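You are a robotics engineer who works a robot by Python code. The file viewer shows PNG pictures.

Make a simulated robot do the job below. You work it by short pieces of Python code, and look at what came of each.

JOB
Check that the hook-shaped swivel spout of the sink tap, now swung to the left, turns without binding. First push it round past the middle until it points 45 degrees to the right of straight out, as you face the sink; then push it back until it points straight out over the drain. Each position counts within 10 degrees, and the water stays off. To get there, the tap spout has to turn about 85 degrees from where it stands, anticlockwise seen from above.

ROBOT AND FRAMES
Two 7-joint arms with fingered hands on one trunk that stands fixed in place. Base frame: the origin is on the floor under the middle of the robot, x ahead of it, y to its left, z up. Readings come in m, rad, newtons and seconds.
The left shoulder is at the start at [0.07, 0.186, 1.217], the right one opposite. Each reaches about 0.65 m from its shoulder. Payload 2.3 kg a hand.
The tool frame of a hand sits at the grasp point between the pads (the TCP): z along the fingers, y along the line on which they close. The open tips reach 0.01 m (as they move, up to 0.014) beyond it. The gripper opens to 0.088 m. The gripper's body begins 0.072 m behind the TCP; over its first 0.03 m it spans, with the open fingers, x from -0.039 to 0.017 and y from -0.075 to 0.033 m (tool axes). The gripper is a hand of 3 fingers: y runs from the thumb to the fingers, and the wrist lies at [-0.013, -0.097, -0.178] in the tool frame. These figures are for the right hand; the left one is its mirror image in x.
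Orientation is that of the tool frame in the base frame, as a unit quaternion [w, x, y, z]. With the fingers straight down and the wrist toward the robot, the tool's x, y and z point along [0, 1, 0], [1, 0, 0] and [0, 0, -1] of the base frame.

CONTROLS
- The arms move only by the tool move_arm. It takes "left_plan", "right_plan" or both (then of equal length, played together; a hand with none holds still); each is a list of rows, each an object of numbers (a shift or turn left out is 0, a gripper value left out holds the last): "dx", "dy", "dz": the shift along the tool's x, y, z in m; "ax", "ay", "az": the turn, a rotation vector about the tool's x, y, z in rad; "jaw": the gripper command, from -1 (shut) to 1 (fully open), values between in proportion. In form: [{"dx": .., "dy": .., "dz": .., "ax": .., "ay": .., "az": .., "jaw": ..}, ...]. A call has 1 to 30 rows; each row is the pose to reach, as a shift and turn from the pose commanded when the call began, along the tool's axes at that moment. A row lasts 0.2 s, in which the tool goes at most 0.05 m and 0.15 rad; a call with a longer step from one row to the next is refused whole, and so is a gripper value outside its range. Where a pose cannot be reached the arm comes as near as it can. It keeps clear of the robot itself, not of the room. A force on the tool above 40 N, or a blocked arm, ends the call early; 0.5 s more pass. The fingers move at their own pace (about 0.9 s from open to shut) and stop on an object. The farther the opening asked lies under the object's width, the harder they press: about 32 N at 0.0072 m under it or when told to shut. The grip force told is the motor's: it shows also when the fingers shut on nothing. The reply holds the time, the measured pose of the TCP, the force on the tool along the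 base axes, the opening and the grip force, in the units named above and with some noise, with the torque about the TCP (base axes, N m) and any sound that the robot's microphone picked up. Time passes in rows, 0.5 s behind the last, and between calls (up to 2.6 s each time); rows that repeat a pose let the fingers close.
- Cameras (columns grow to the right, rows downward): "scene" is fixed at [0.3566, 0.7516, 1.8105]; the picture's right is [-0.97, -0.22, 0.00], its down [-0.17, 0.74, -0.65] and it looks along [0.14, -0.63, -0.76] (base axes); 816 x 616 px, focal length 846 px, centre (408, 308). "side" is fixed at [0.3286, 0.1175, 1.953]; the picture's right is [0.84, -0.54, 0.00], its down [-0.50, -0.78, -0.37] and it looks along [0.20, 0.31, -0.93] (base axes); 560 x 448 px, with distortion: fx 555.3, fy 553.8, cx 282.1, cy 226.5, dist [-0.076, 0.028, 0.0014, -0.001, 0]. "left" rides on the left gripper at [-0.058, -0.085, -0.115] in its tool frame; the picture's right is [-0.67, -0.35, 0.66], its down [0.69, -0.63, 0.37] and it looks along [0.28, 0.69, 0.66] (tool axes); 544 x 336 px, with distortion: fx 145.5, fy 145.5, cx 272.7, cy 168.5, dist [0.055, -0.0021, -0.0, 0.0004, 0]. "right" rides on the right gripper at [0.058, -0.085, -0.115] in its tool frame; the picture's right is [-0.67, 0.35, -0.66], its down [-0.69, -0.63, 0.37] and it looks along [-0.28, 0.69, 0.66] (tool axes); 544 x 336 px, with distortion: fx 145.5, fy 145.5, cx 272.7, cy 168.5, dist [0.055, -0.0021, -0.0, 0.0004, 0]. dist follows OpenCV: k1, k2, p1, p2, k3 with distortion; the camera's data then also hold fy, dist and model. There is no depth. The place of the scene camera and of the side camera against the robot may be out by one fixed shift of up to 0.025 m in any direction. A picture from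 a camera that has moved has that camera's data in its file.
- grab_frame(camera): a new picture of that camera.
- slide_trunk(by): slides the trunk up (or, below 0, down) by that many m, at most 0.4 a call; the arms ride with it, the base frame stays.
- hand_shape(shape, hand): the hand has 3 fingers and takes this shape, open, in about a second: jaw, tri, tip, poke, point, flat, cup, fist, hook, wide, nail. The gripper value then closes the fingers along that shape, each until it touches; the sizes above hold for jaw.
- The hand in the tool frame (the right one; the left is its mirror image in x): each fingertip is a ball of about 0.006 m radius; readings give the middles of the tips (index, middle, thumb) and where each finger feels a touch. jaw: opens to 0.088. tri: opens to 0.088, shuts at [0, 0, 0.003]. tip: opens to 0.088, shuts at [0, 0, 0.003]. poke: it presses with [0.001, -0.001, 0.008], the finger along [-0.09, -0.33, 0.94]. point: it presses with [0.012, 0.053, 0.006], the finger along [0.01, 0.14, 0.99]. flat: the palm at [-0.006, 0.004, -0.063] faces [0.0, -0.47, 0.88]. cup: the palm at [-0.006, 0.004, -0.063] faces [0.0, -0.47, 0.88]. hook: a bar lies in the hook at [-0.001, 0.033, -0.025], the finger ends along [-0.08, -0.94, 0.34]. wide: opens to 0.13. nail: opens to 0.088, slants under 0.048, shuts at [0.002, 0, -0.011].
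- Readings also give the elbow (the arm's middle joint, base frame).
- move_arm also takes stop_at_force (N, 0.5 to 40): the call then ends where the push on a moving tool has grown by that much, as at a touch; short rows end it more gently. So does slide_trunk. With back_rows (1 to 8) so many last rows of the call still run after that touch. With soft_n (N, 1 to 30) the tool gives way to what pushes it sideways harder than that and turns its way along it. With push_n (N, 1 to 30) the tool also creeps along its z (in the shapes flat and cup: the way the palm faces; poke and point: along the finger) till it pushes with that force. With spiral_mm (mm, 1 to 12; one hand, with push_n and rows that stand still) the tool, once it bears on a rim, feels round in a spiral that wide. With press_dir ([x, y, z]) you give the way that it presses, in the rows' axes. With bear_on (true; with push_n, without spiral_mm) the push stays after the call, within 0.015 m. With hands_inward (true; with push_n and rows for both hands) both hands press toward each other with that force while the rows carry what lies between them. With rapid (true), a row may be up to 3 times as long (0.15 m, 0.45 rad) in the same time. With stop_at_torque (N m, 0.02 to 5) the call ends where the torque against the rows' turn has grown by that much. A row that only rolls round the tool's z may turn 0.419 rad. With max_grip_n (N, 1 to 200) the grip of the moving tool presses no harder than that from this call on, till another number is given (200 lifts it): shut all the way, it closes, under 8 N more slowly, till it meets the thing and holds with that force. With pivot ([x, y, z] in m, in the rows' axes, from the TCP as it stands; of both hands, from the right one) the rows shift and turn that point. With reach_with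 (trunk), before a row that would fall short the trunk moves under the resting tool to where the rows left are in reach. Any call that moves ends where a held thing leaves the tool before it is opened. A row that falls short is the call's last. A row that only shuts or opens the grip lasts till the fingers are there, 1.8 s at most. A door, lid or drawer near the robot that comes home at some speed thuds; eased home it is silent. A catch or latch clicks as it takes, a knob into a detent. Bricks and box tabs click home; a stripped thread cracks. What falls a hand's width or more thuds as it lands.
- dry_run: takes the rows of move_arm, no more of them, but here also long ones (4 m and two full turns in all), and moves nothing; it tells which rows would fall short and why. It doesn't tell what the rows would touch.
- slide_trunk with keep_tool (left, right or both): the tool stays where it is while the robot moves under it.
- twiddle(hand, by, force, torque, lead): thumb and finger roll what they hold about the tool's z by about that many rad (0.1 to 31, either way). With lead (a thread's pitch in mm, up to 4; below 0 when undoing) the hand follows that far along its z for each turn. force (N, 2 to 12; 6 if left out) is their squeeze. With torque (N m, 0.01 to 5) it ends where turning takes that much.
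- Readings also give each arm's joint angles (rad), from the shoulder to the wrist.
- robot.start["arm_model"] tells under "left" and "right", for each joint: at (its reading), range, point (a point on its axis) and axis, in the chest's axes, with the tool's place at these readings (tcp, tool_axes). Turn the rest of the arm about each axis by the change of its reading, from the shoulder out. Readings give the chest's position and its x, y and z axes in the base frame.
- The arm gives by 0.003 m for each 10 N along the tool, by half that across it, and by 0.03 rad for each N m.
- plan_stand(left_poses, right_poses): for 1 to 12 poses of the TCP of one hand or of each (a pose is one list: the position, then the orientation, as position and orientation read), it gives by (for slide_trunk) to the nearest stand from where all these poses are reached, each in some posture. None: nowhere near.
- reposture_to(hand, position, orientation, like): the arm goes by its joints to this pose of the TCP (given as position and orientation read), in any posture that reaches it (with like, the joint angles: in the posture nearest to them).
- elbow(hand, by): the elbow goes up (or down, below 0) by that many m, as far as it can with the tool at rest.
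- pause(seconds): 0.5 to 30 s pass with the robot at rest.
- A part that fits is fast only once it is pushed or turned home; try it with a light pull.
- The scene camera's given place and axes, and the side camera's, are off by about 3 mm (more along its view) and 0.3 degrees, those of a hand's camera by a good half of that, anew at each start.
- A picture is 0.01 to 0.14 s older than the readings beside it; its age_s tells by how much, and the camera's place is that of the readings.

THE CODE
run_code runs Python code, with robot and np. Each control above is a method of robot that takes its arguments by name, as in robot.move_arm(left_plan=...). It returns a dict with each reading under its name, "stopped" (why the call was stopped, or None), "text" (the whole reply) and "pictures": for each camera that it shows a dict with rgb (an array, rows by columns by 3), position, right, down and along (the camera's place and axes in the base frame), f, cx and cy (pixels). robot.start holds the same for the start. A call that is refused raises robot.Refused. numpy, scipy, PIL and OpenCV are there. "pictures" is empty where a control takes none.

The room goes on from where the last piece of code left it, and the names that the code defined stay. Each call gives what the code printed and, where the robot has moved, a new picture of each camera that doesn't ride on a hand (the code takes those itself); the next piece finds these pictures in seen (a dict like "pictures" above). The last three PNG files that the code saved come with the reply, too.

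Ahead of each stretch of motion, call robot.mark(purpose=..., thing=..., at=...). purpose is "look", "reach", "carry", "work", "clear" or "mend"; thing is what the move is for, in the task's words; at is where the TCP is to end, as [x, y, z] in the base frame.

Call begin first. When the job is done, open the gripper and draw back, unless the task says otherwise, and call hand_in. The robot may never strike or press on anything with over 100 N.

Request:
begin()

```text
The code runs in /workdir/runs/start0.
clock: 0.0
left_position: [0.2377, 0.3508, 1.3135]
left_orientation: [0.0, 0.708, 0.706, -0.001]
left_ft_force: [0.2, 0.4, 0.2]
left_moment: [0.01, 0.0, 0.0]
left_finger_gap: 0.0876
left_finger_force: 0.0
left_shape: jaw
left_fingertips: [[-0.0052, 0.0491, 0.002], [0.009, 0.0502, 0.0029], [0.0007, -0.0495, 0.0012]]
left_joint angles: [2.625, -0.187, -1.913, 1.649, -2.03, 1.923, 1.525]
left_elbow: [0.1773, 0.1624, 1.4204]
right_position: [0.3266, 0.048, 1.3219]
right_orientation: [0.001, 0.708, 0.706, 0.0]
right_ft_force: [-0.4, 0.2, 0.5]
right_moment: [-0.01, 0.01, 0.0]
right_finger_gap: 0.0874
right_finger_force: 0.1
right_shape: jaw
right_fingertips: [[0.0051, 0.0488, 0.002], [-0.0089, 0.0503, 0.0027], [0.0002, -0.0505, 0.0007]]
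right_joint angles: [2.525, -0.037, 1.752, 1.192, 1.799, 1.836, -1.854]
right_elbow: [0.2005, -0.1562, 1.406]
trunk travel left (down, up): [-0.775, 0.065]
chest position: [0.0037, 0.002, 1.2169]
chest axes: [[1.0, 0.0, -0.0031], [0.0, 1.0, -0.002], [0.0031, 0.002, 1.0]]
at 0 s; pictures: scene, side
```

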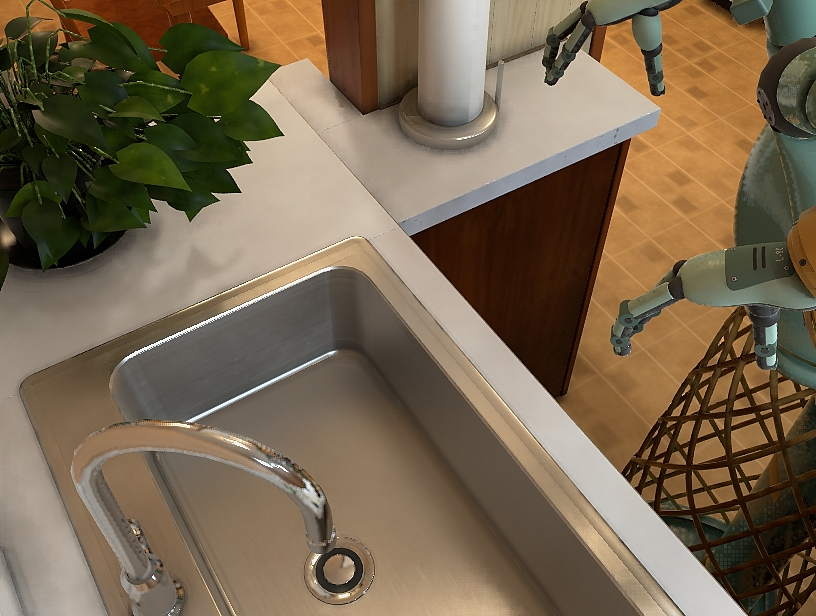

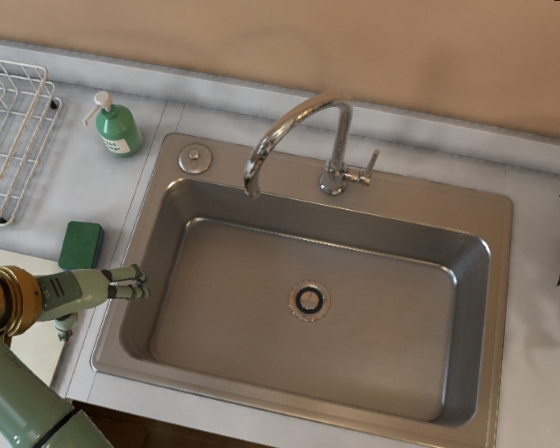

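```python
import numpy as np, cv2
from PIL import Image
st=robot.start
print(st.keys())
for k,v in st['pictures'].items():
    print(k,{a:(b if a!='rgb' else b.shape) for a,b in v.items()})
print(st['arm_model'])
P=st['pictures']
Image.fromarray(P['side']['rgb']).resize((1680,1344),Image.BICUBIC).save('side0.png')
Image.fromarray(P['scene']['rgb']).resize((1632,1232),Image.BICUBIC).save('scene0.png')
```

```text
dict_keys(['stopped', 'text', 'clock', 'left_position', 'left_orientation', 'left_ft_force', 'left_moment', 'left_finger_gap', 'left_finger_force', 'left_shape', 'left_fingertips', 'left_joint angles', 'left_elbow', 'right_position', 'right_orientation', 'right_ft_force', 'right_moment', 'right_finger_gap', 'right_finger_force', 'right_shape', 'right_fingertips', 'right_joint angles', 'right_elbow', 'trunk travel left (down, up)', 'chest position', 'chest axes', 'pictures', 'arm_model'])
scene {'position': array([0.3566, 0.7516, 1.8105]), 'right': array([-0.975 , -0.2223,  0.    ]), 'down': array([-0.1695,  0.7437, -0.6467]), 'along': array([ 0.1437, -0.6305, -0.7628]), 'f': 846.2, 'cx': 408.0, 'cy': 308.0, 'age_s': 0.092, 'rgb': (616, 816, 3)}
right {'position': array([0.2397, 0.1058, 1.4368]), 'right': array([ 0.3486, -0.6692,  0.6562]), 'down': array([-0.6305, -0.6855, -0.3641]), 'along': array([ 0.6935, -0.2868, -0.6609]), 'f': 145.5, 'cx': 272.7, 'cy': 168.5, 'fy': 145.5, 'dist': array([ 0.055 , -0.0021, -0.    ,  0.0004,  0.    ]), 'model': 'radial', 'age_s': 0.051, 'rgb': (336, 544, 3)}
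left {'position': array([0.1527, 0.2925, 1.4294]), 'right': array([-0.3487, -0.6715, -0.6538]), 'down': array([-0.6301,  0.6844, -0.3668]), 'along': array([ 0.6939,  0.284 , -0.6617]), 'f': 145.5, 'cx': 272.7, 'cy': 168.5, 'fy': 145.5, 'dist': array([ 0.055 , -0.0021, -0.    ,  0.0004,  0.    ]), 'model': 'radial', 'age_s': 0.054, 'rgb': (336, 544, 3)}
side {'position': array([0.3286, 0.1175, 1.953 ]), 'right': array([ 0.8402, -0.5423,  0.    ]), 'down': array([-0.5046, -0.7817, -0.3666]), 'along': array([ 0.1988,  0.308 , -0.9304]), 'f': 555.3, 'cx': 282.1, 'cy': 226.5, 'fy': 553.8, 'dist': array([-0.076 ,  0.028 ,  0.0014, -0.001 ,  0.    ]), 'model': 'radial', 'age_s': 0.047, 'rgb': (448, 560, 3)}
{'left': {'at': [2.62463, -0.18623, -1.91236, 1.64969, -2.02982, 1.923, 1.52472], 'range': [[-1.15192, 2.96706], [-0.40143, 2.56563], [-2.56563, 2.56563], [0.03491, 2.51327], [-2.86234, 2.86234], [-2.00713, 2.00713], [-3.00197, 3.00197]], 'point': [[0.0662, 0.1298, 0.0002], [0.0662, 0.1835, 0.0003], [0.0994, 0.1707, 0.059], [0.172, 0.1621, 0.2033], [0.1662, 0.2228, 0.2405], [0.1313, 0.3574, 0.2763], [0.1646, 0.3575, 0.2326]], 'axis': [[0.0, -1.0, -0.002], [-0.8708, -0.001, 0.4916], [-0.4831, 0.1868, -0.8554], [-0.851, -0.33, 0.4085], [0.2434, -0.9372, -0.25], [-0.7942, -0.0447, -0.606], [-0.6065, -0.0015, 0.7951]], 'slides': [False, False, False, False, False, False, False], 'tcp': [0.2292, 0.3451, 0.0991], 'tool_axes': [[0.0002, 1.0, 0.002], [1.0, -0.0002, 0.0059], [0.0059, 0.002, -1.0]]}, 'right': {'at': [2.52497, -0.0363, 1.75231, 1.19189, 1.79996, 1.83539, -1.85389], 'range': [[-1.15192, 2.96706], [-0.40143, 2.56563], [-2.56563, 2.56563], [0.03491, 2.51327], [-2.86234, 2.86234], [-2.00713, 2.00713], [-3.00197, 3.00197]], 'point': [[0.0662, -0.1346, -0.0003], [0.0662, -0.1883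, -0.0004], [0.1057, -0.186, 0.0556], [0.194, -0.1578, 0.1883], [0.2115, -0.1029, 0.2304], [0.2196, 0.0301, 0.284], [0.253, 0.0302, 0.2403]], 'axis': [[0.0, -1.0, -0.002], [0.8177, 0.0011, -0.5757], [0.5753, 0.0346, 0.8172], [-0.8005, -0.1815, 0.5712], [0.0566, 0.9259, 0.3735], [-0.7629, 0.2814, -0.582], [0.6068, 0.0011, -0.7949]], 'slides': [False, False, False, False, False, False, False], 'tcp': [0.3176, 0.0431, 0.1068], 'tool_axes': [[0.0011, 1.0, 0.0023], [1.0, -0.0012, 0.0062], [0.0062, 0.0022, -1.0]]}}
at 0 s; pictures: side0.png, scene0.png
```

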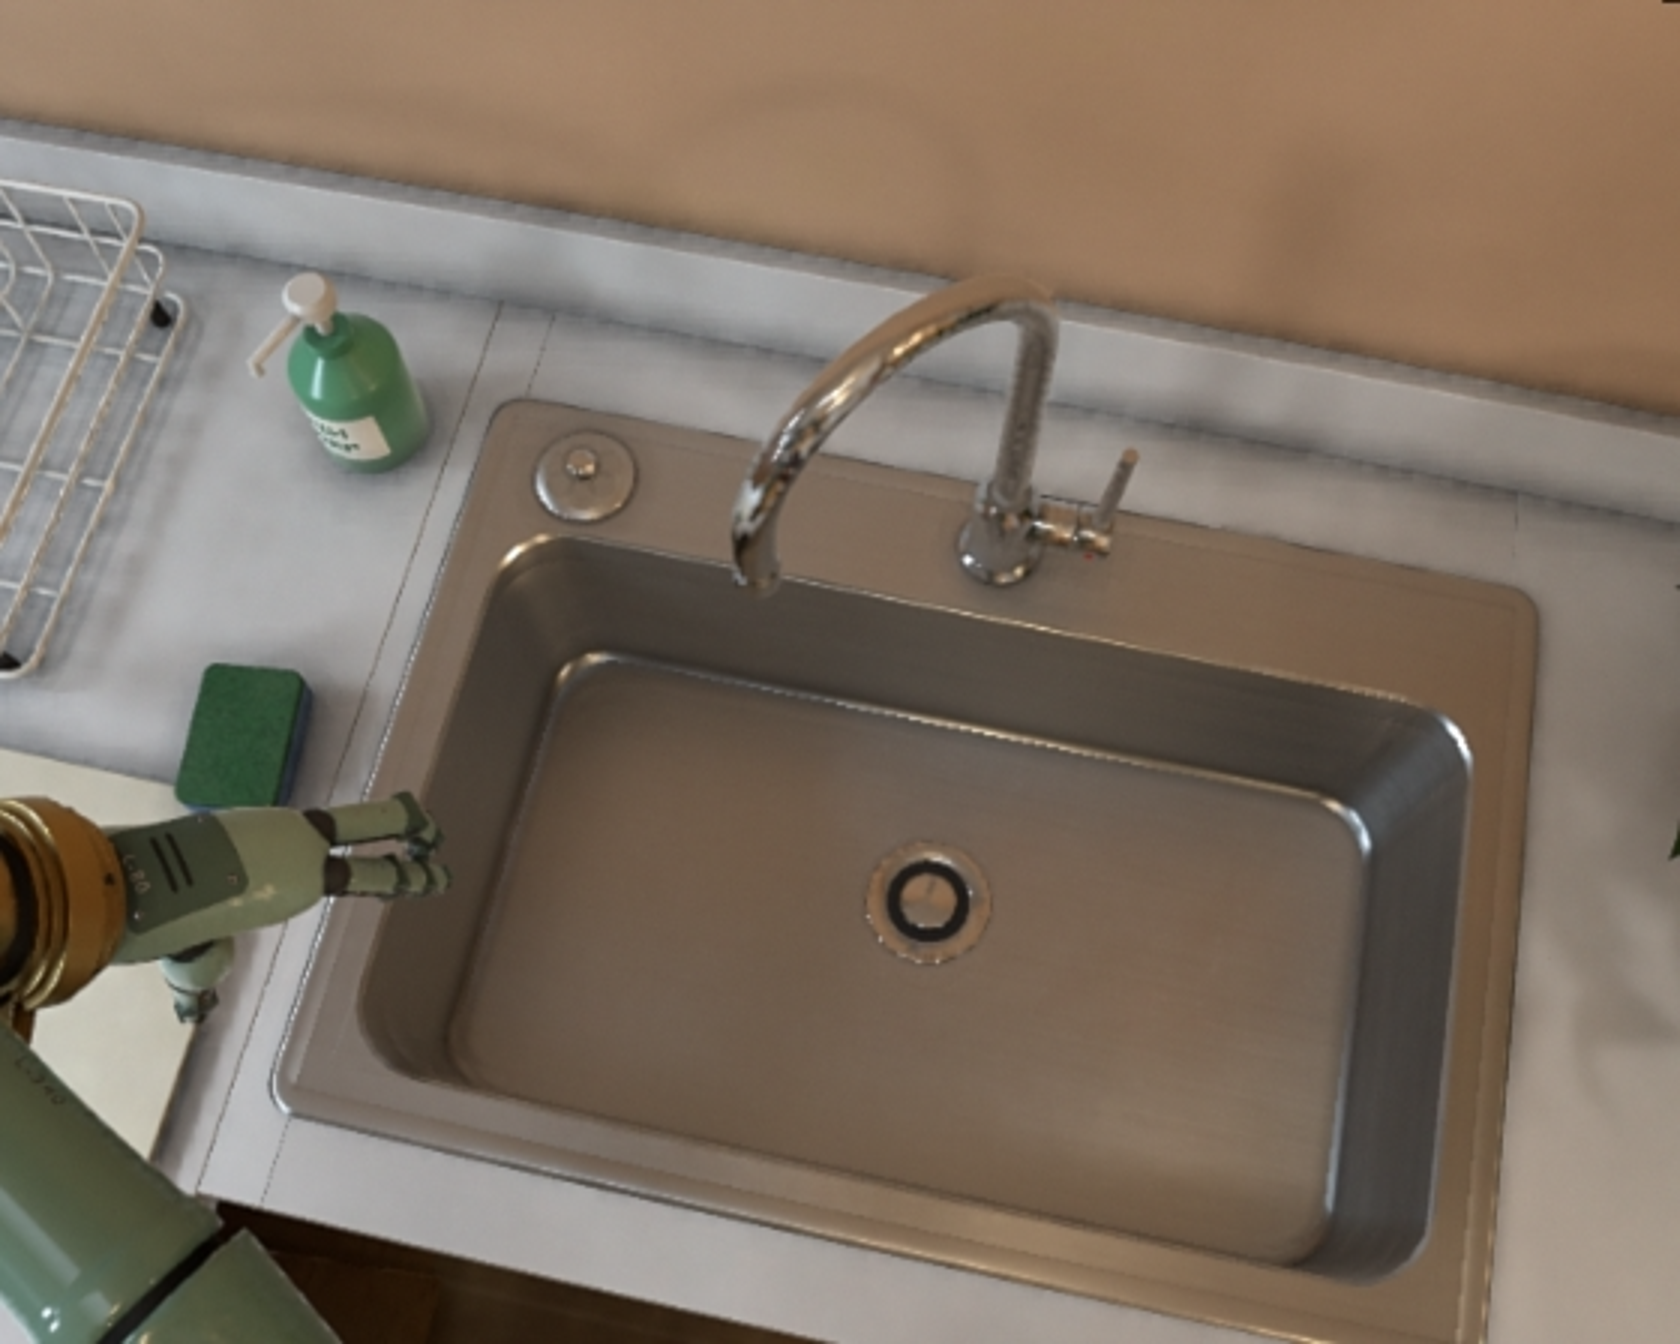

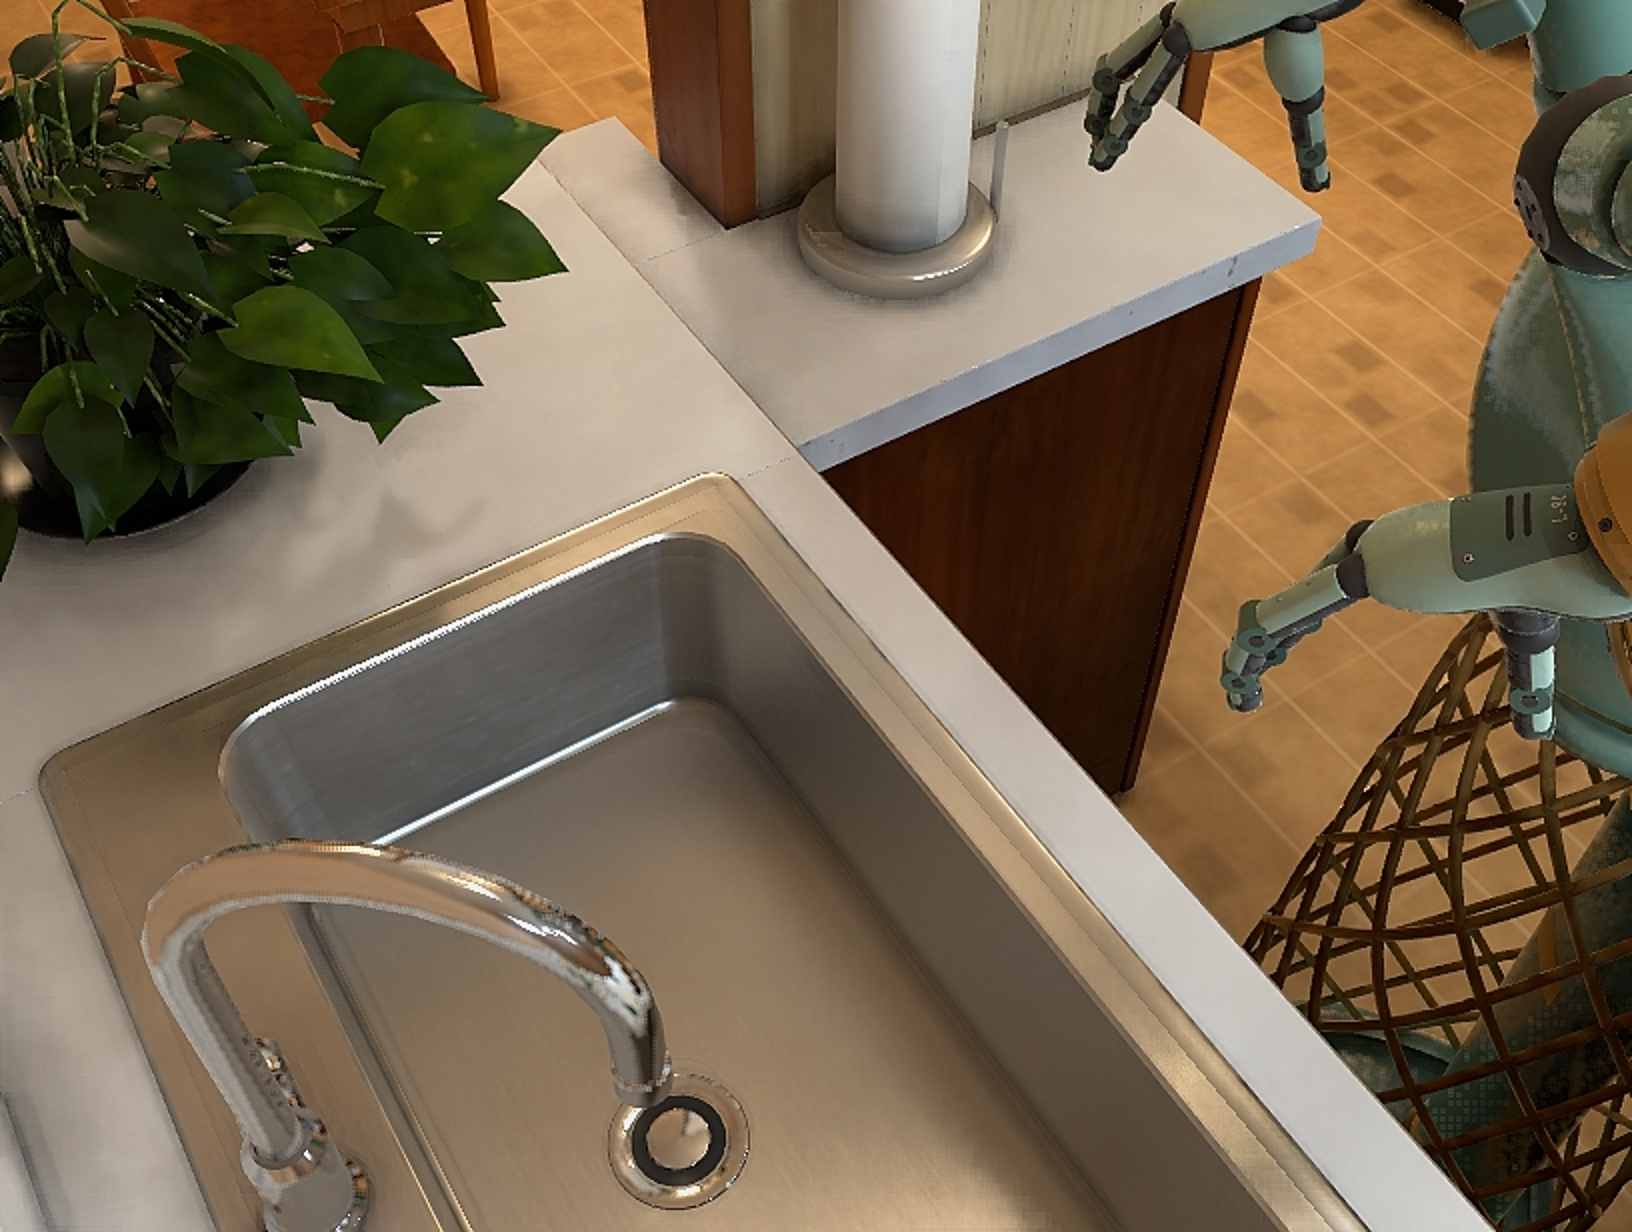

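```python
a=np.vstack([P['left']['rgb'],P['right']['rgb']])
Image.fromarray(a).resize((1360,1680),Image.BICUBIC).save('hands0.png')
def crop(img,x0,y0,x1,y1,s,name,grid=10):
    im=cv2.resize(img[y0:y1,x0:x1],None,fx=s,fy=s,interpolation=cv2.INTER_CUBIC).copy()
    if grid:
        for x in range((x0//grid+1)*grid,x1,grid):
            X=int((x-x0+.5)*s); cv2.line(im,(X,0),(X,8),(255,255,0),1)
            if x%(2*grid)==0: cv2.putText(im,str(x),(X-12,22),0,0.4,(255,255,0),1)
        for y in range((y0//grid+1)*grid,y1,grid):
            Y=int((y-y0+.5)*s); cv2.line(im,(0,Y),(8,Y),(255,255,0),1)
            if y%(2*grid)==0: cv2.putText(im,str(y),(10,Y+4),0,0.4,(255,255,0),1)
    Image.fromarray(im).save(name)
crop(P['side']['rgb'],230,80,400,220,8,'c1.png')
crop(P['scene']['rgb'],50,400,390,616,4,'c2.png')
```

```text
at 0 s; pictures: hands0.png, c1.png, c2.png
```

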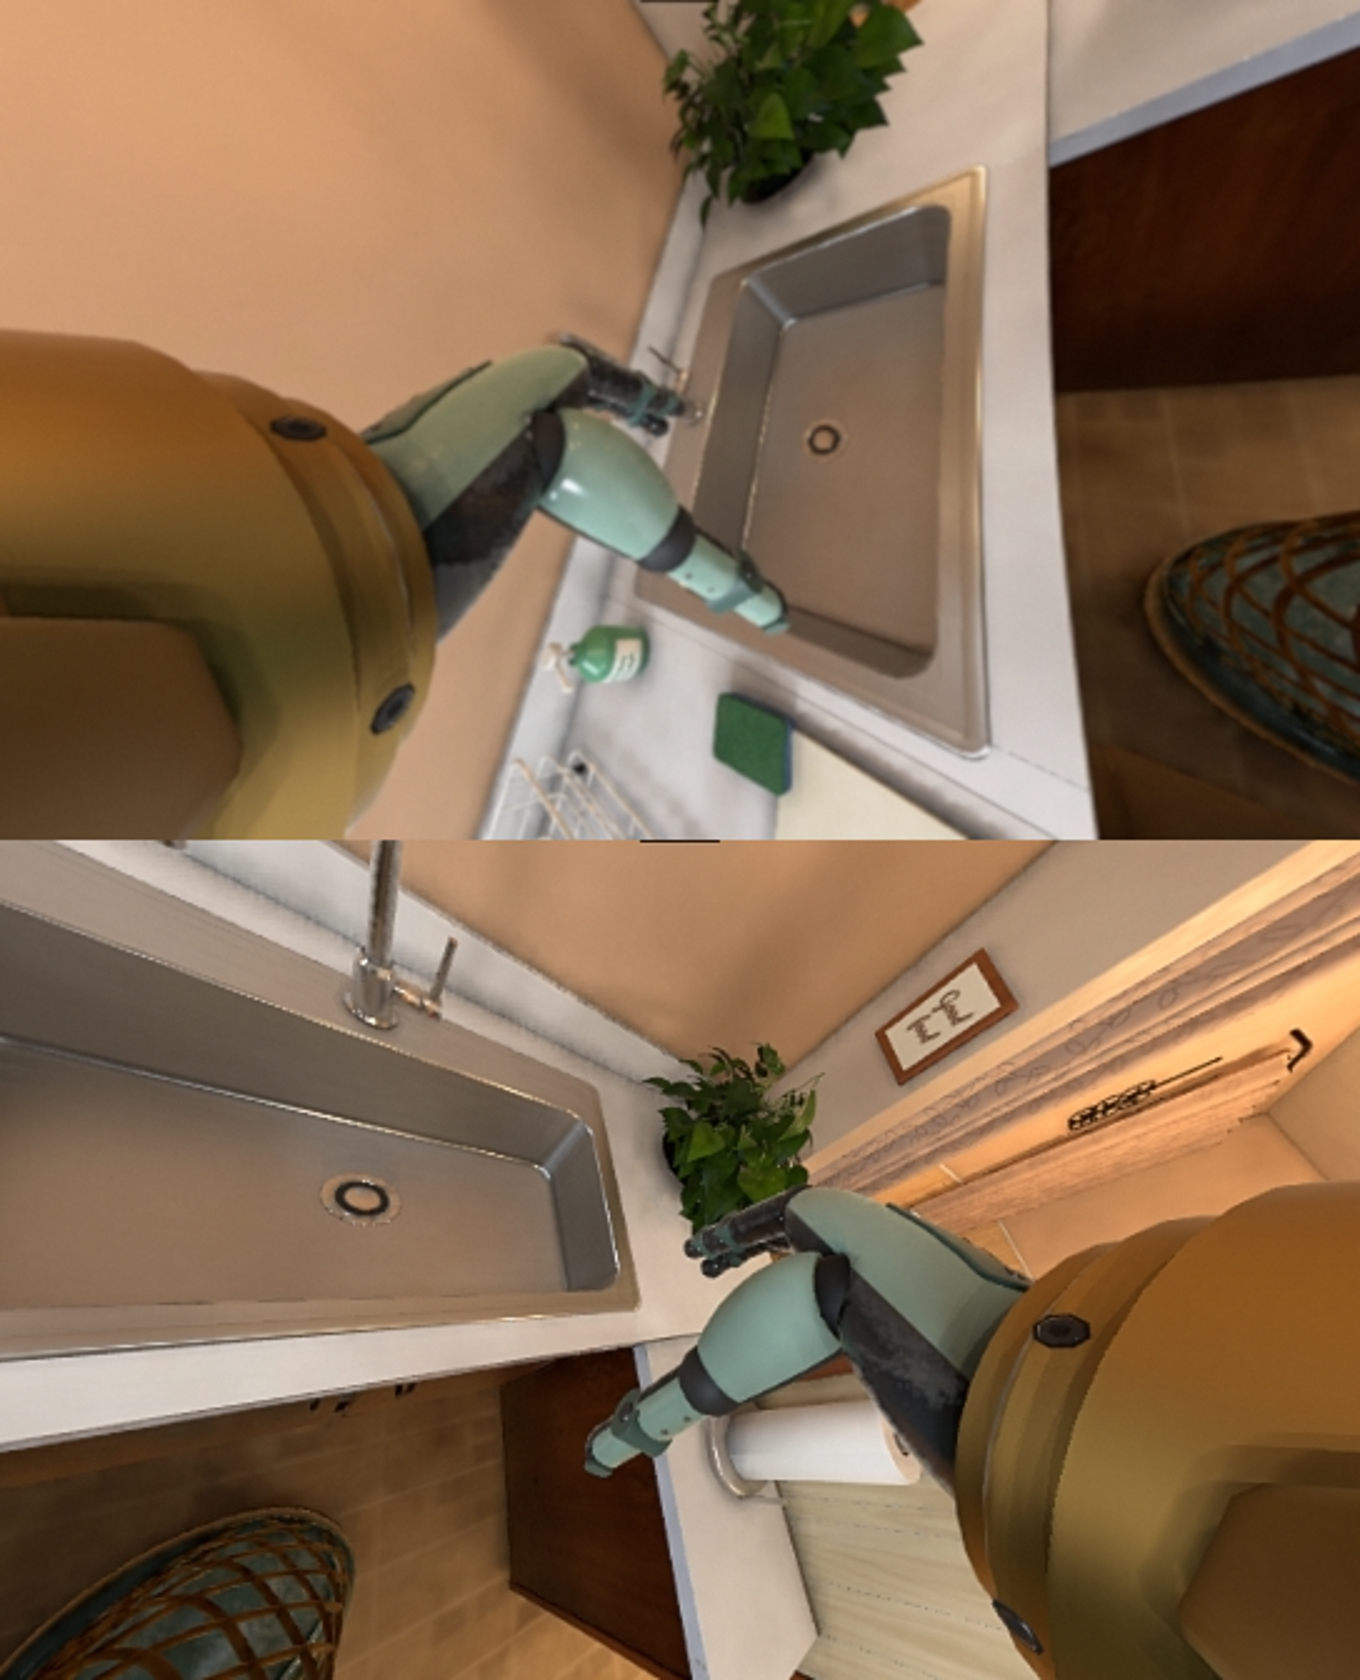

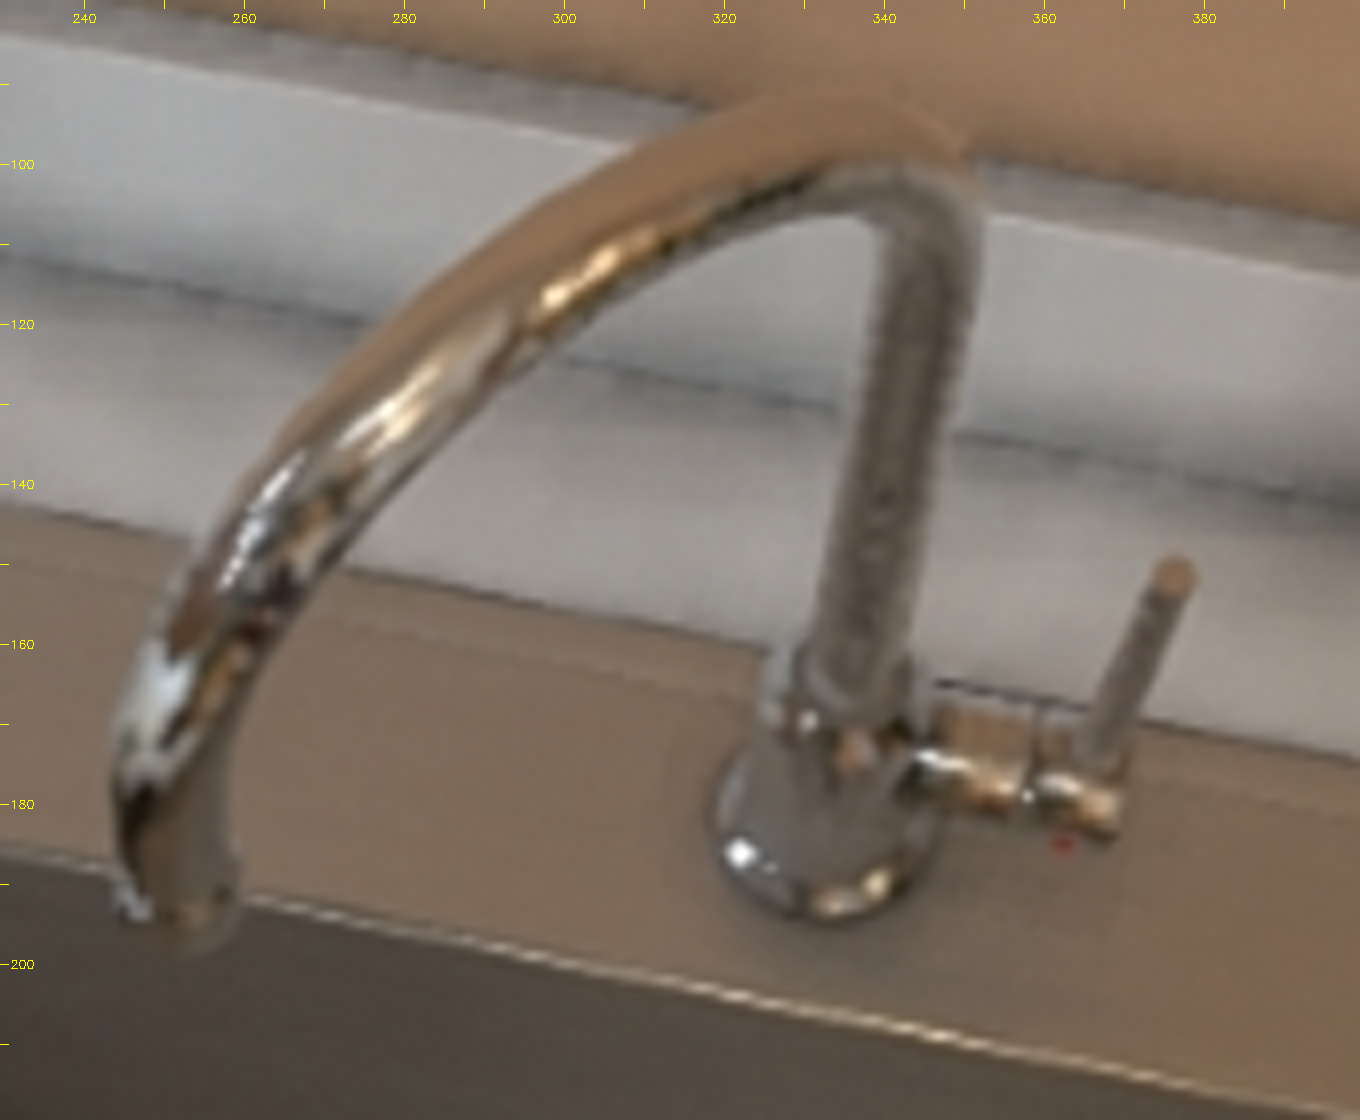

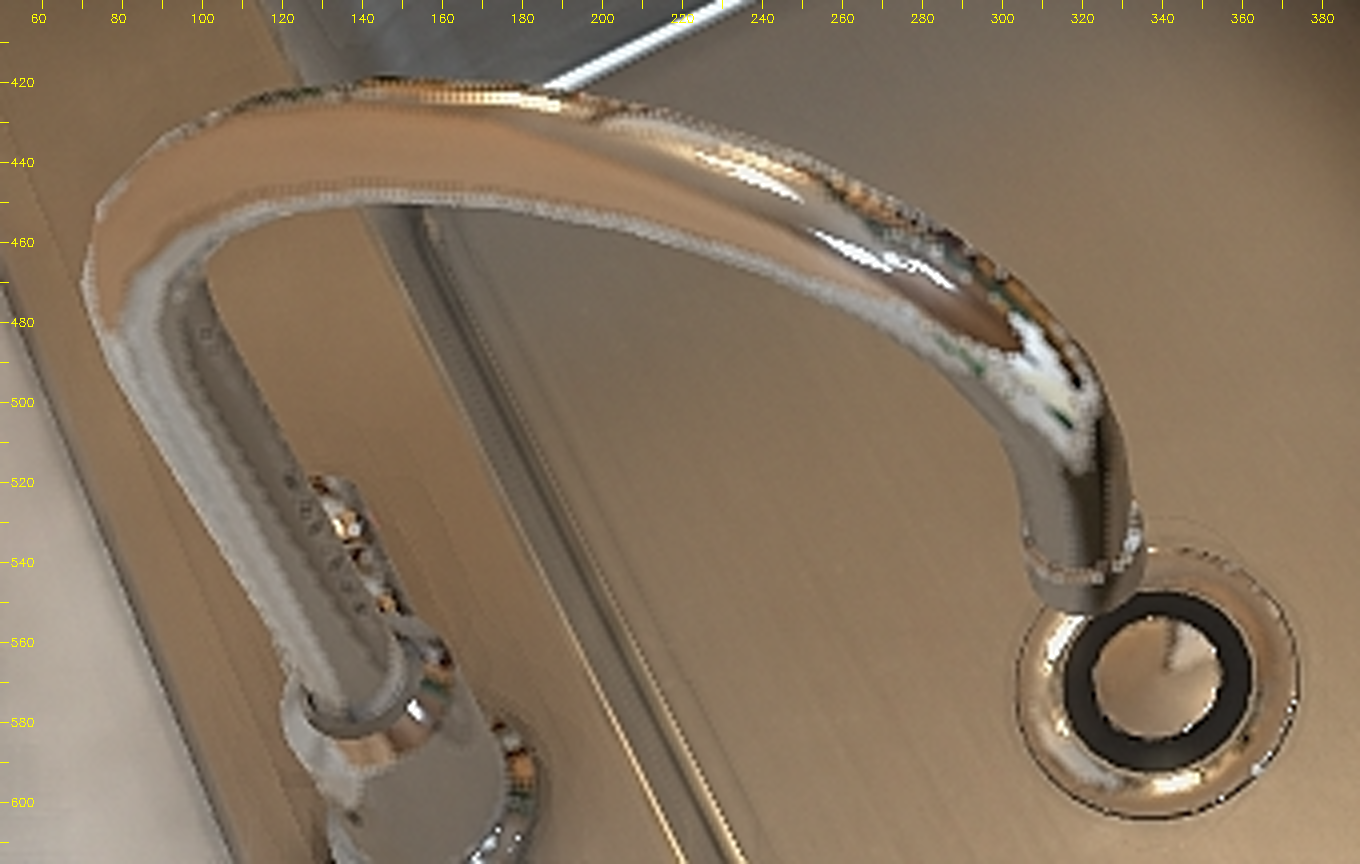

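```python
from scipy.spatial.transform import Rotation as Rot
from scipy.optimize import least_squares
def KD(c):
    K=np.array([[c['f'],0,c['cx']],[0,c.get('fy',c['f']),c['cy']],[0,0,1.]])
    D=np.array(c.get('dist',np.zeros(5)),float)
    return K,D
def Rc(c): return np.array([c['right'],c['down'],c['along']])
def proj(c,X,sh=np.zeros(3)):
    X=np.atleast_2d(X).astype(float); K,D=KD(c)
    Y=(X-(c['position']+sh))@Rc(c).T
    p,_=cv2.projectPoints(Y,np.zeros(3),np.zeros(3),K,D)
    return p[:,0,:]
def ray(c,uv):
    K,D=KD(c)
    p=cv2.undistortPointsIter(np.array([[uv]],float),K,D,None,None,(3,100,1e-9))[0,0]
    d=Rc(c).T@np.array([p[0],p[1],1]); return d/np.linalg.norm(d)
def tri(obs):
    A=np.zeros((3,3));b=np.zeros(3)
    for o in obs:
        c,uv=o[:2]; sh=o[2] if len(o)>2 else 0
        d=ray(c,uv);M=np.eye(3)-np.outer(d,d);A+=M;b+=M@(c['position']+sh)
    X=np.linalg.solve(A,b)
    err=[np.linalg.norm(np.cross(X-o[0]['position']-(o[2] if len(o)>2 else 0),ray(o[0],o[1]))) for o in obs]
    return X,np.round(err,4)
def q2R(q): return Rot.from_quat([q[1],q[2],q[3],q[0]]).as_matrix()
def R2q(R):
    q=Rot.from_matrix(R).as_quat(); return [q[3],q[0],q[1],q[2]]
np.set_printoptions(precision=4,suppress=True)
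sc,sd,L,Rr=P['scene'],P['side'],P['left'],P['right']
print('drain',tri([(sc,(339,569.5)),(sd,(309,300.3))]))
print('drain hands',tri([(L,(329,175.5)),(Rr,(144.5,142.3))]))
print('drain all',tri([(sc,(339,569.5)),(sd,(309,300.3)),(L,(329,175.5)),(Rr,(144.5,142.3))]))
print('nozzle',tri([(sc,(321,541)),(sd,(251.5,191))]))
print('collar',tri([(sc,(139,571)),(sd,(336.5,163.5))]))
for h in ['left','right']:
    T=np.array(st[h+'_position'])+np.array(st[h+'_fingertips'])@q2R(st[h+'_orientation']).T
    print(h,T,proj(sc,T),proj(sd,T))
def mark(img,pts,col=(255,0,0)):
    return img
def cropm(c,x0,y0,x1,y1,s,pts=(),grid=10):
    img=c['rgb']
    im=cv2.resize(img[y0:y1,x0:x1],None,fx=s,fy=s,interpolation=cv2.INTER_CUBIC).copy()
    if grid:
        for x in range((x0//grid+1)*grid,x1,grid):
            X=int((x-x0+.5)*s); cv2.line(im,(X,0),(X,8),(255,255,0),1)
            if x%(2*grid)==0: cv2.putText(im,str(x),(X-12,22),0,0.4,(255,255,0),1)
        for y in range((y0//grid+1)*grid,y1,grid):
            Y=int((y-y0+.5)*s); cv2.line(im,(0,Y),(8,Y),(255,255,0),1)
            if y%(2*grid)==0: cv2.putText(im,str(y),(10,Y+4),0,0.4,(255,255,0),1)
    for p in pts:
        cv2.circle(im,(int((p[0]-x0+.5)*s),int((p[1]-y0+.5)*s)),3,(255,0,0),-1)
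    return im
TL=np.array(st['left_position'])+np.array(st['left_fingertips'])@q2R(st['left_orientation']).T
TR=np.array(st['right_position'])+np.array(st['right_fingertips'])@q2R(st['right_orientation']).T
Image.fromarray(cropm(sc,590,280,800,400,6,proj(sc,TL))).save('c1.png')
Image.fromarray(cropm(sc,520,0,700,120,6,proj(sc,TR))).save('c2.png')
Image.fromarray(cropm(sd,30,250,180,360,8,proj(sd,TL))).save('c3.png')
```

```text
drain (array([0.5409, 0.3339, 0.759 ]), array([0.0022, 0.0022]))
drain hands (array([0.5301, 0.3351, 0.771 ]), array([0.002, 0.002]))
drain all (array([0.5385, 0.3358, 0.7594]), array([0.0048, 0.0021, 0.0035, 0.0045]))
nozzle (array([0.4955, 0.4651, 1.141 ]), array([0.0014, 0.0014]))
collar (array([0.6868, 0.4805, 1.0154]), array([0.0006, 0.0006]))
left [[0.2868 0.3455 1.3114]
 [0.2879 0.3597 1.3105]
 [0.1882 0.3516 1.3124]] [[621.8138 351.9217]
 [618.7723 367.4874]
 [760.2882 382.0952]] [[148.8508 291.9131]
 [144.3401 281.9682]
 [ 72.039  331.5146]]
right [[0.3754 0.053  1.32  ]
 [0.3769 0.039  1.3193]
 [0.2761 0.0483 1.3211]] [[549.7905  95.2151]
 [549.8796  87.2114]
 [654.7984 105.2685]] [[352.3348 471.041 ]
 [361.0194 482.053 ]
 [275.4597 531.5304]]
at 0 s; pictures: c1.png, c2.png, c3.png
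```

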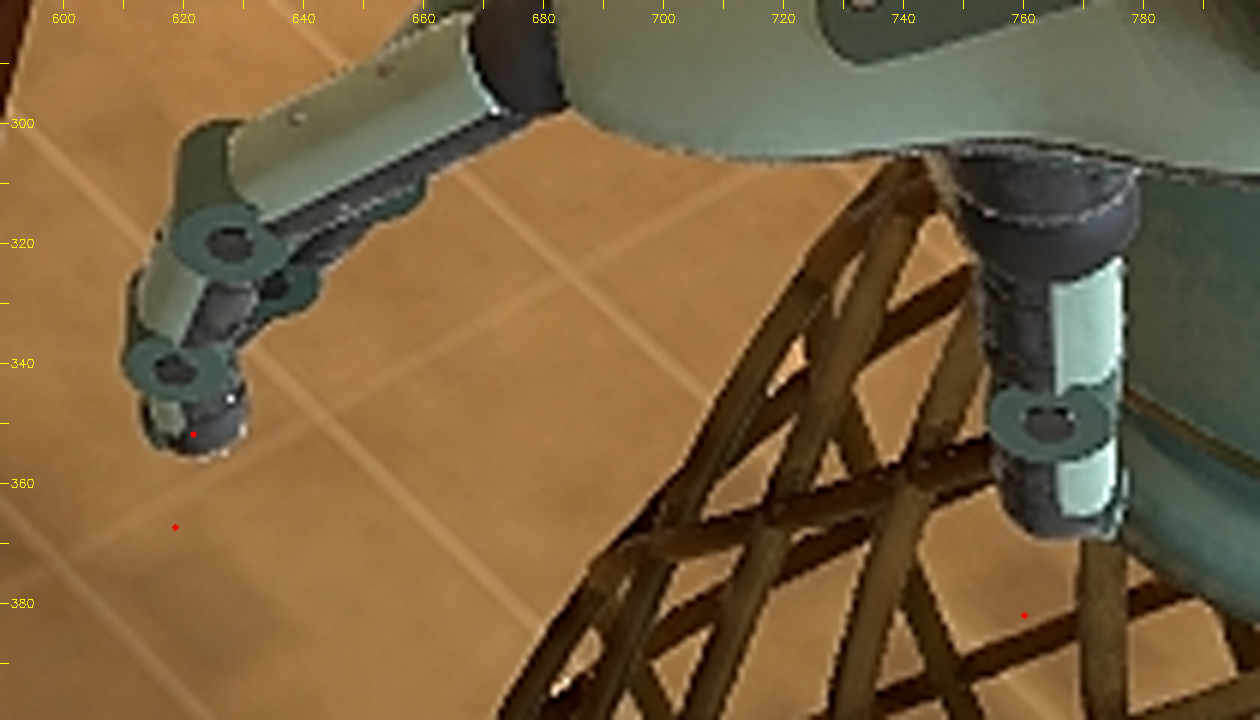

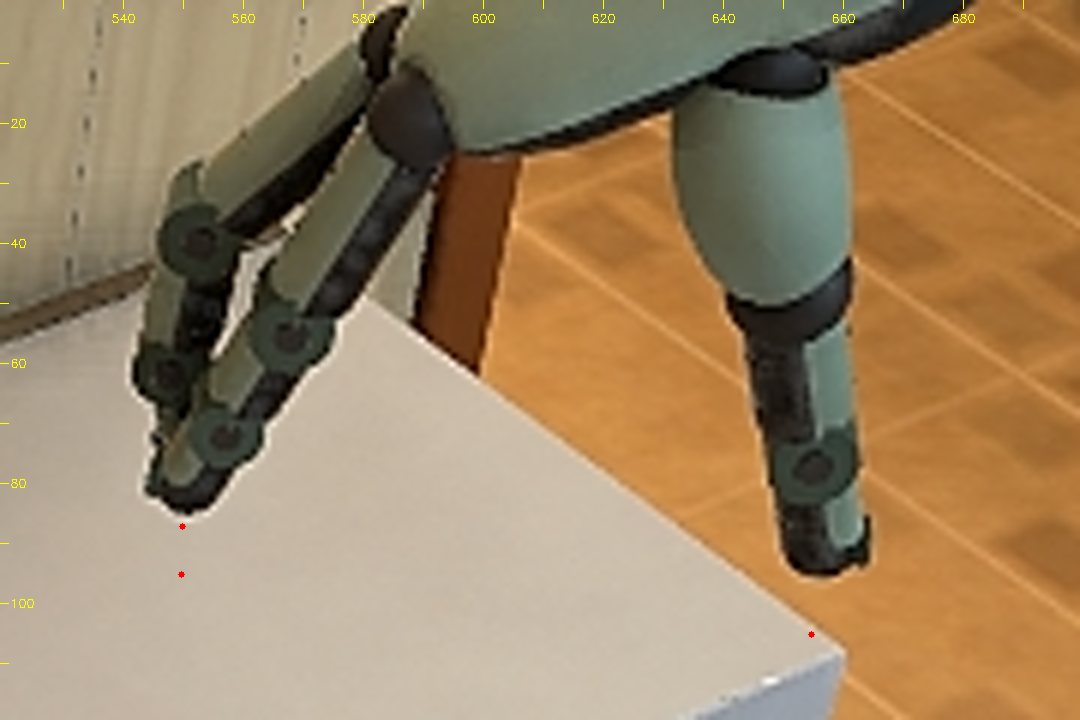

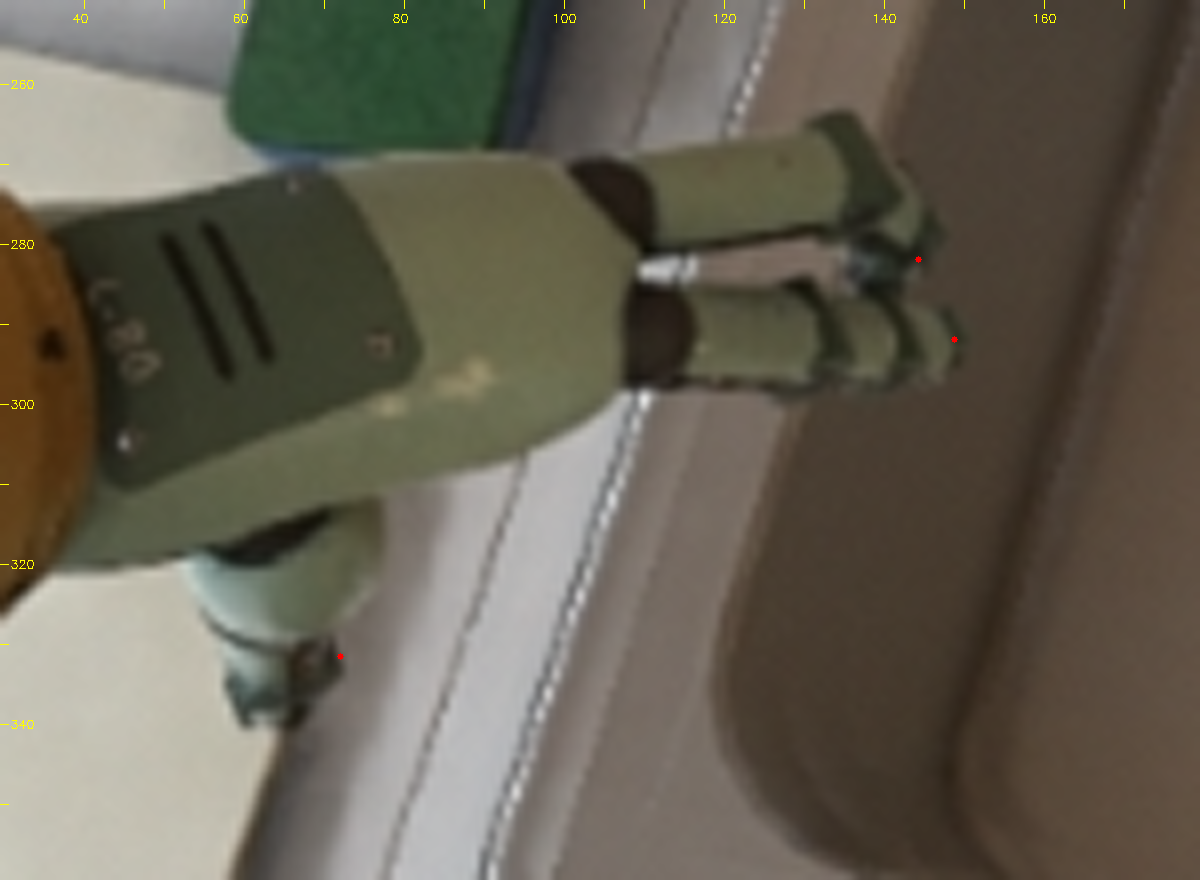

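```python
obs=[(sc,TL[1],(622,347.5)),(sc,TL[2],(766,360.5)),(sc,TR[0],(551,79)),(sc,TR[2],(656.5,88.5)),
     (sd,TL[0],(144,292)),(sd,TL[1],(139,282.5)),(sd,TL[2],(65.5,333))]
def f(s): return np.concatenate([proj(c,X,s)[0]-uv for c,X,uv in obs])
r=least_squares(f,np.zeros(3));print(r.x,r.fun)
SH=r.x
print('drain all',tri([(sc,(339,569.5),SH),(sd,(309,300.3),SH),(L,(329,175.5)),(Rr,(144.5,142.3))]))
print('drain',tri([(sc,(339,569.5),SH),(sd,(309,300.3),SH)]))
print('nozzle',tri([(sc,(321,541),SH),(sd,(251.5,191),SH)]))
print('collar',tri([(sc,(139,571),SH),(sd,(336.5,163.5),SH)]))
def onz(c,uv,z,sh=None):
    sh=SH if sh is None else sh
    d=ray(c,uv);o=c['position']+sh;return o+d*(z-o[2])/d[2]
# sink corner (back right outer)
print('corner BR',tri([(sc,(21,384),SH),(sd,(509.5,198),SH)]))
Image.fromarray(cropm(Rr,110,0,220,100,10,proj(Rr,[tri([(sc,(139,571),SH),(sd,(336.5,163.5),SH)])[0]]))).save('c1.png')
```

```text
[-0.0001  0.0045 -0.0171] [ 1.5858  0.9116  1.6102  2.4283  1.5443 -1.6153  2.4463 -1.2073  3.4247
 -0.7503  3.8067 -1.4554  2.9831 -1.0808]
drain all (array([0.5399, 0.3392, 0.7502]), array([0.0029, 0.0036, 0.0036, 0.0041]))
drain (array([0.5408, 0.3384, 0.7418]), array([0.0022, 0.0022]))
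nozzle (array([0.4954, 0.4695, 1.1239]), array([0.0014, 0.0014]))
collar (array([0.6867, 0.485 , 0.9982]), array([0.0006, 0.0006]))
corner BR (array([0.9724, 0.2608, 0.9135]), array([0.0002, 0.0002]))
at 0 s; pictures: c1.png
```

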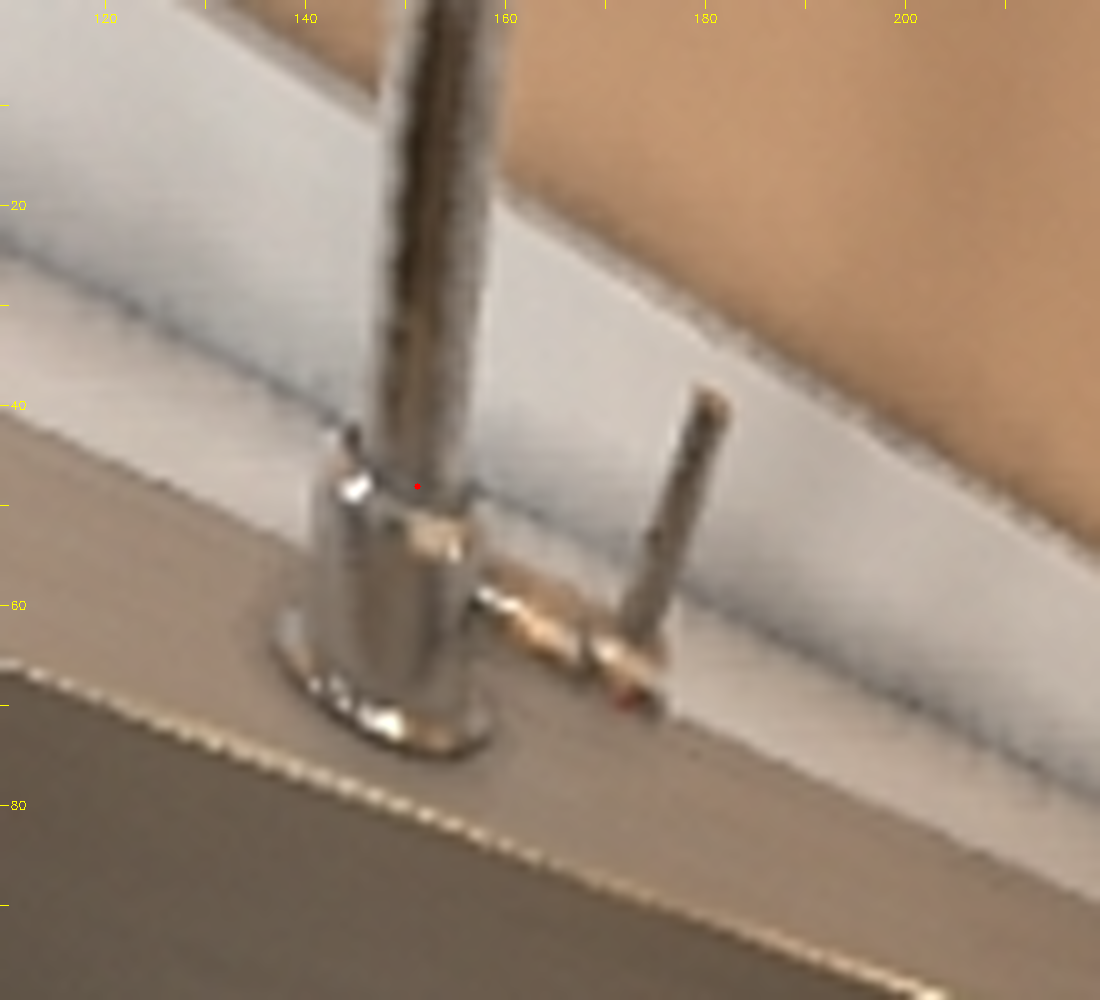

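```python
def spout(p,n=200):
    ax,ay,zc,R,th,end,tail=p
    u=np.array([np.cos(th),np.sin(th),0]);z=np.array([0,0,1.]);o=np.array([ax,ay,0])
    A=[o+z*h for h in np.linspace(0.998,zc,n)]
    B=[o+z*(zc+R*np.sin(t))+u*R*(1-np.cos(t)) for t in np.linspace(0,end,2*n)]
    d=z*np.cos(end)+u*np.sin(end)
    C=[B[-1]+d*s for s in np.linspace(0,tail,20)]
    return np.array(A+B+C)
ps=[(336.5,163.5),(338.5,150),(342.5,130),(345,115),(335,98.5),(320,102),(300,113.5),(280,131),(270,142),(260,155),(252,170),(251,180),(251.5,191)]
pc=[(139,571),(122,540),(98,500),(86,468),(100,447),(120,437),(150,433.5),(200,440),(240,452),(280,470.5),(300,486),(316,510),(319.5,530)]
pr=[(151.2,45),(152.5,25),(154,5)]
def f(p):
    S=spout(p);out=[]
    for c,pts,s in[(sd,ps,SH),(sc,pc,SH),(Rr,pr,0*SH)]:
        U=proj(c,S,s)
        for q in pts:
            dd=np.linalg.norm(U-q,axis=1);i=min(max(dd.argmin(),1),len(U)-2);t=U[i+1]-U[i-1];t/=np.linalg.norm(t)+1e-9
            e=np.array(q)-U[i];out.append(t[0]*e[1]-t[1]*e[0])
    out+=list(proj(sd,S[-1],SH)[0]-(251.5,191))+list(proj(sc,S[-1],SH)[0]-(321,541))
    return np.array(out)
r=least_squares(f,[0.687,0.485,1.15,0.096,np.radians(184.6),np.pi,0.02],diff_step=1e-3);print(r.x,np.degrees(r.x[4:6]),r.fun)
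SP=r.x
S=spout(SP)
Image.fromarray(cropm(sd,230,80,400,220,6,proj(sd,S[::12],SH))).save('c1.png')
Image.fromarray(cropm(sc,50,400,390,616,3,proj(sc,S[::12],SH))).save('c2.png')
zc=0.914
def ang(a,b): d=b-a;return np.degrees(np.arctan2(d[1],d[0]))
for c,a,b in [(sd,(178,133.2),(503,195)),(sd,(100,372),(440,445)),(sd,(68,398),(290,447)),(sc,(402,229),(735,612)),(sc,(21,395),(107,612))]:
    A,B=onz(c,a,zc),onz(c,b,zc);print(A,B,ang(A,B),ang(A,B)-90)
print('axis->drain',ang(np.array([SP[0],SP[1]]),np.array([0.5408,0.3384]))%360)
print('lever tip',tri([(sd,(376.3,151.5),SH),(Rr,(180.5,39.5))]))
print('wall', onz(sd,(400,138),zc), onz(sd,(240,112),zc))
```

```text
[0.6854 0.4849 1.1715 0.0948 3.2314 3.1394 0.0498] [185.1465 179.8733] [ 0.2601 -0.3049 -0.1154 -0.4585 -0.3071 -0.4526 -0.7443 -1.282  -1.2978
 -0.7044  0.5795  1.1314  1.8206 -1.3906 -0.3207 -0.7196  1.1259  1.0604
 -1.2574 -1.584  -0.2956  0.2212 -0.4997 -0.151   0.4175  0.7472 -0.0057
 -0.633  -0.9246  1.8839  0.4842  1.158  -0.5599]
[0.4769 0.7605 0.914 ] [0.9654 0.2733 0.914 ] -44.917837698683336 -134.91783769868334
[0.116  0.4006 0.914 ] [ 0.5558 -0.0318  0.914 ] -44.51634611894804 -134.51634611894804
[0.0464 0.3904 0.914 ] [0.3362 0.1085 0.914 ] -44.2078016504368 -134.2078016504368
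[ 0.5649 -0.1182  0.914 ] [0.0967 0.3591 0.914 ] 134.44436534111617 44.44436534111617
[0.9632 0.2764 0.914 ] [0.7362 0.5049 0.914 ] 134.82143208429252 44.821432084292525
axis->drain 225.37183163050108
lever tip (array([0.7291, 0.4377, 1.0755]), array([0.0013, 0.0013]))
wall [0.8674 0.4947 0.914 ] [0.6152 0.7339 0.914 ]
at 0 s; pictures: c1.png, c2.png
```

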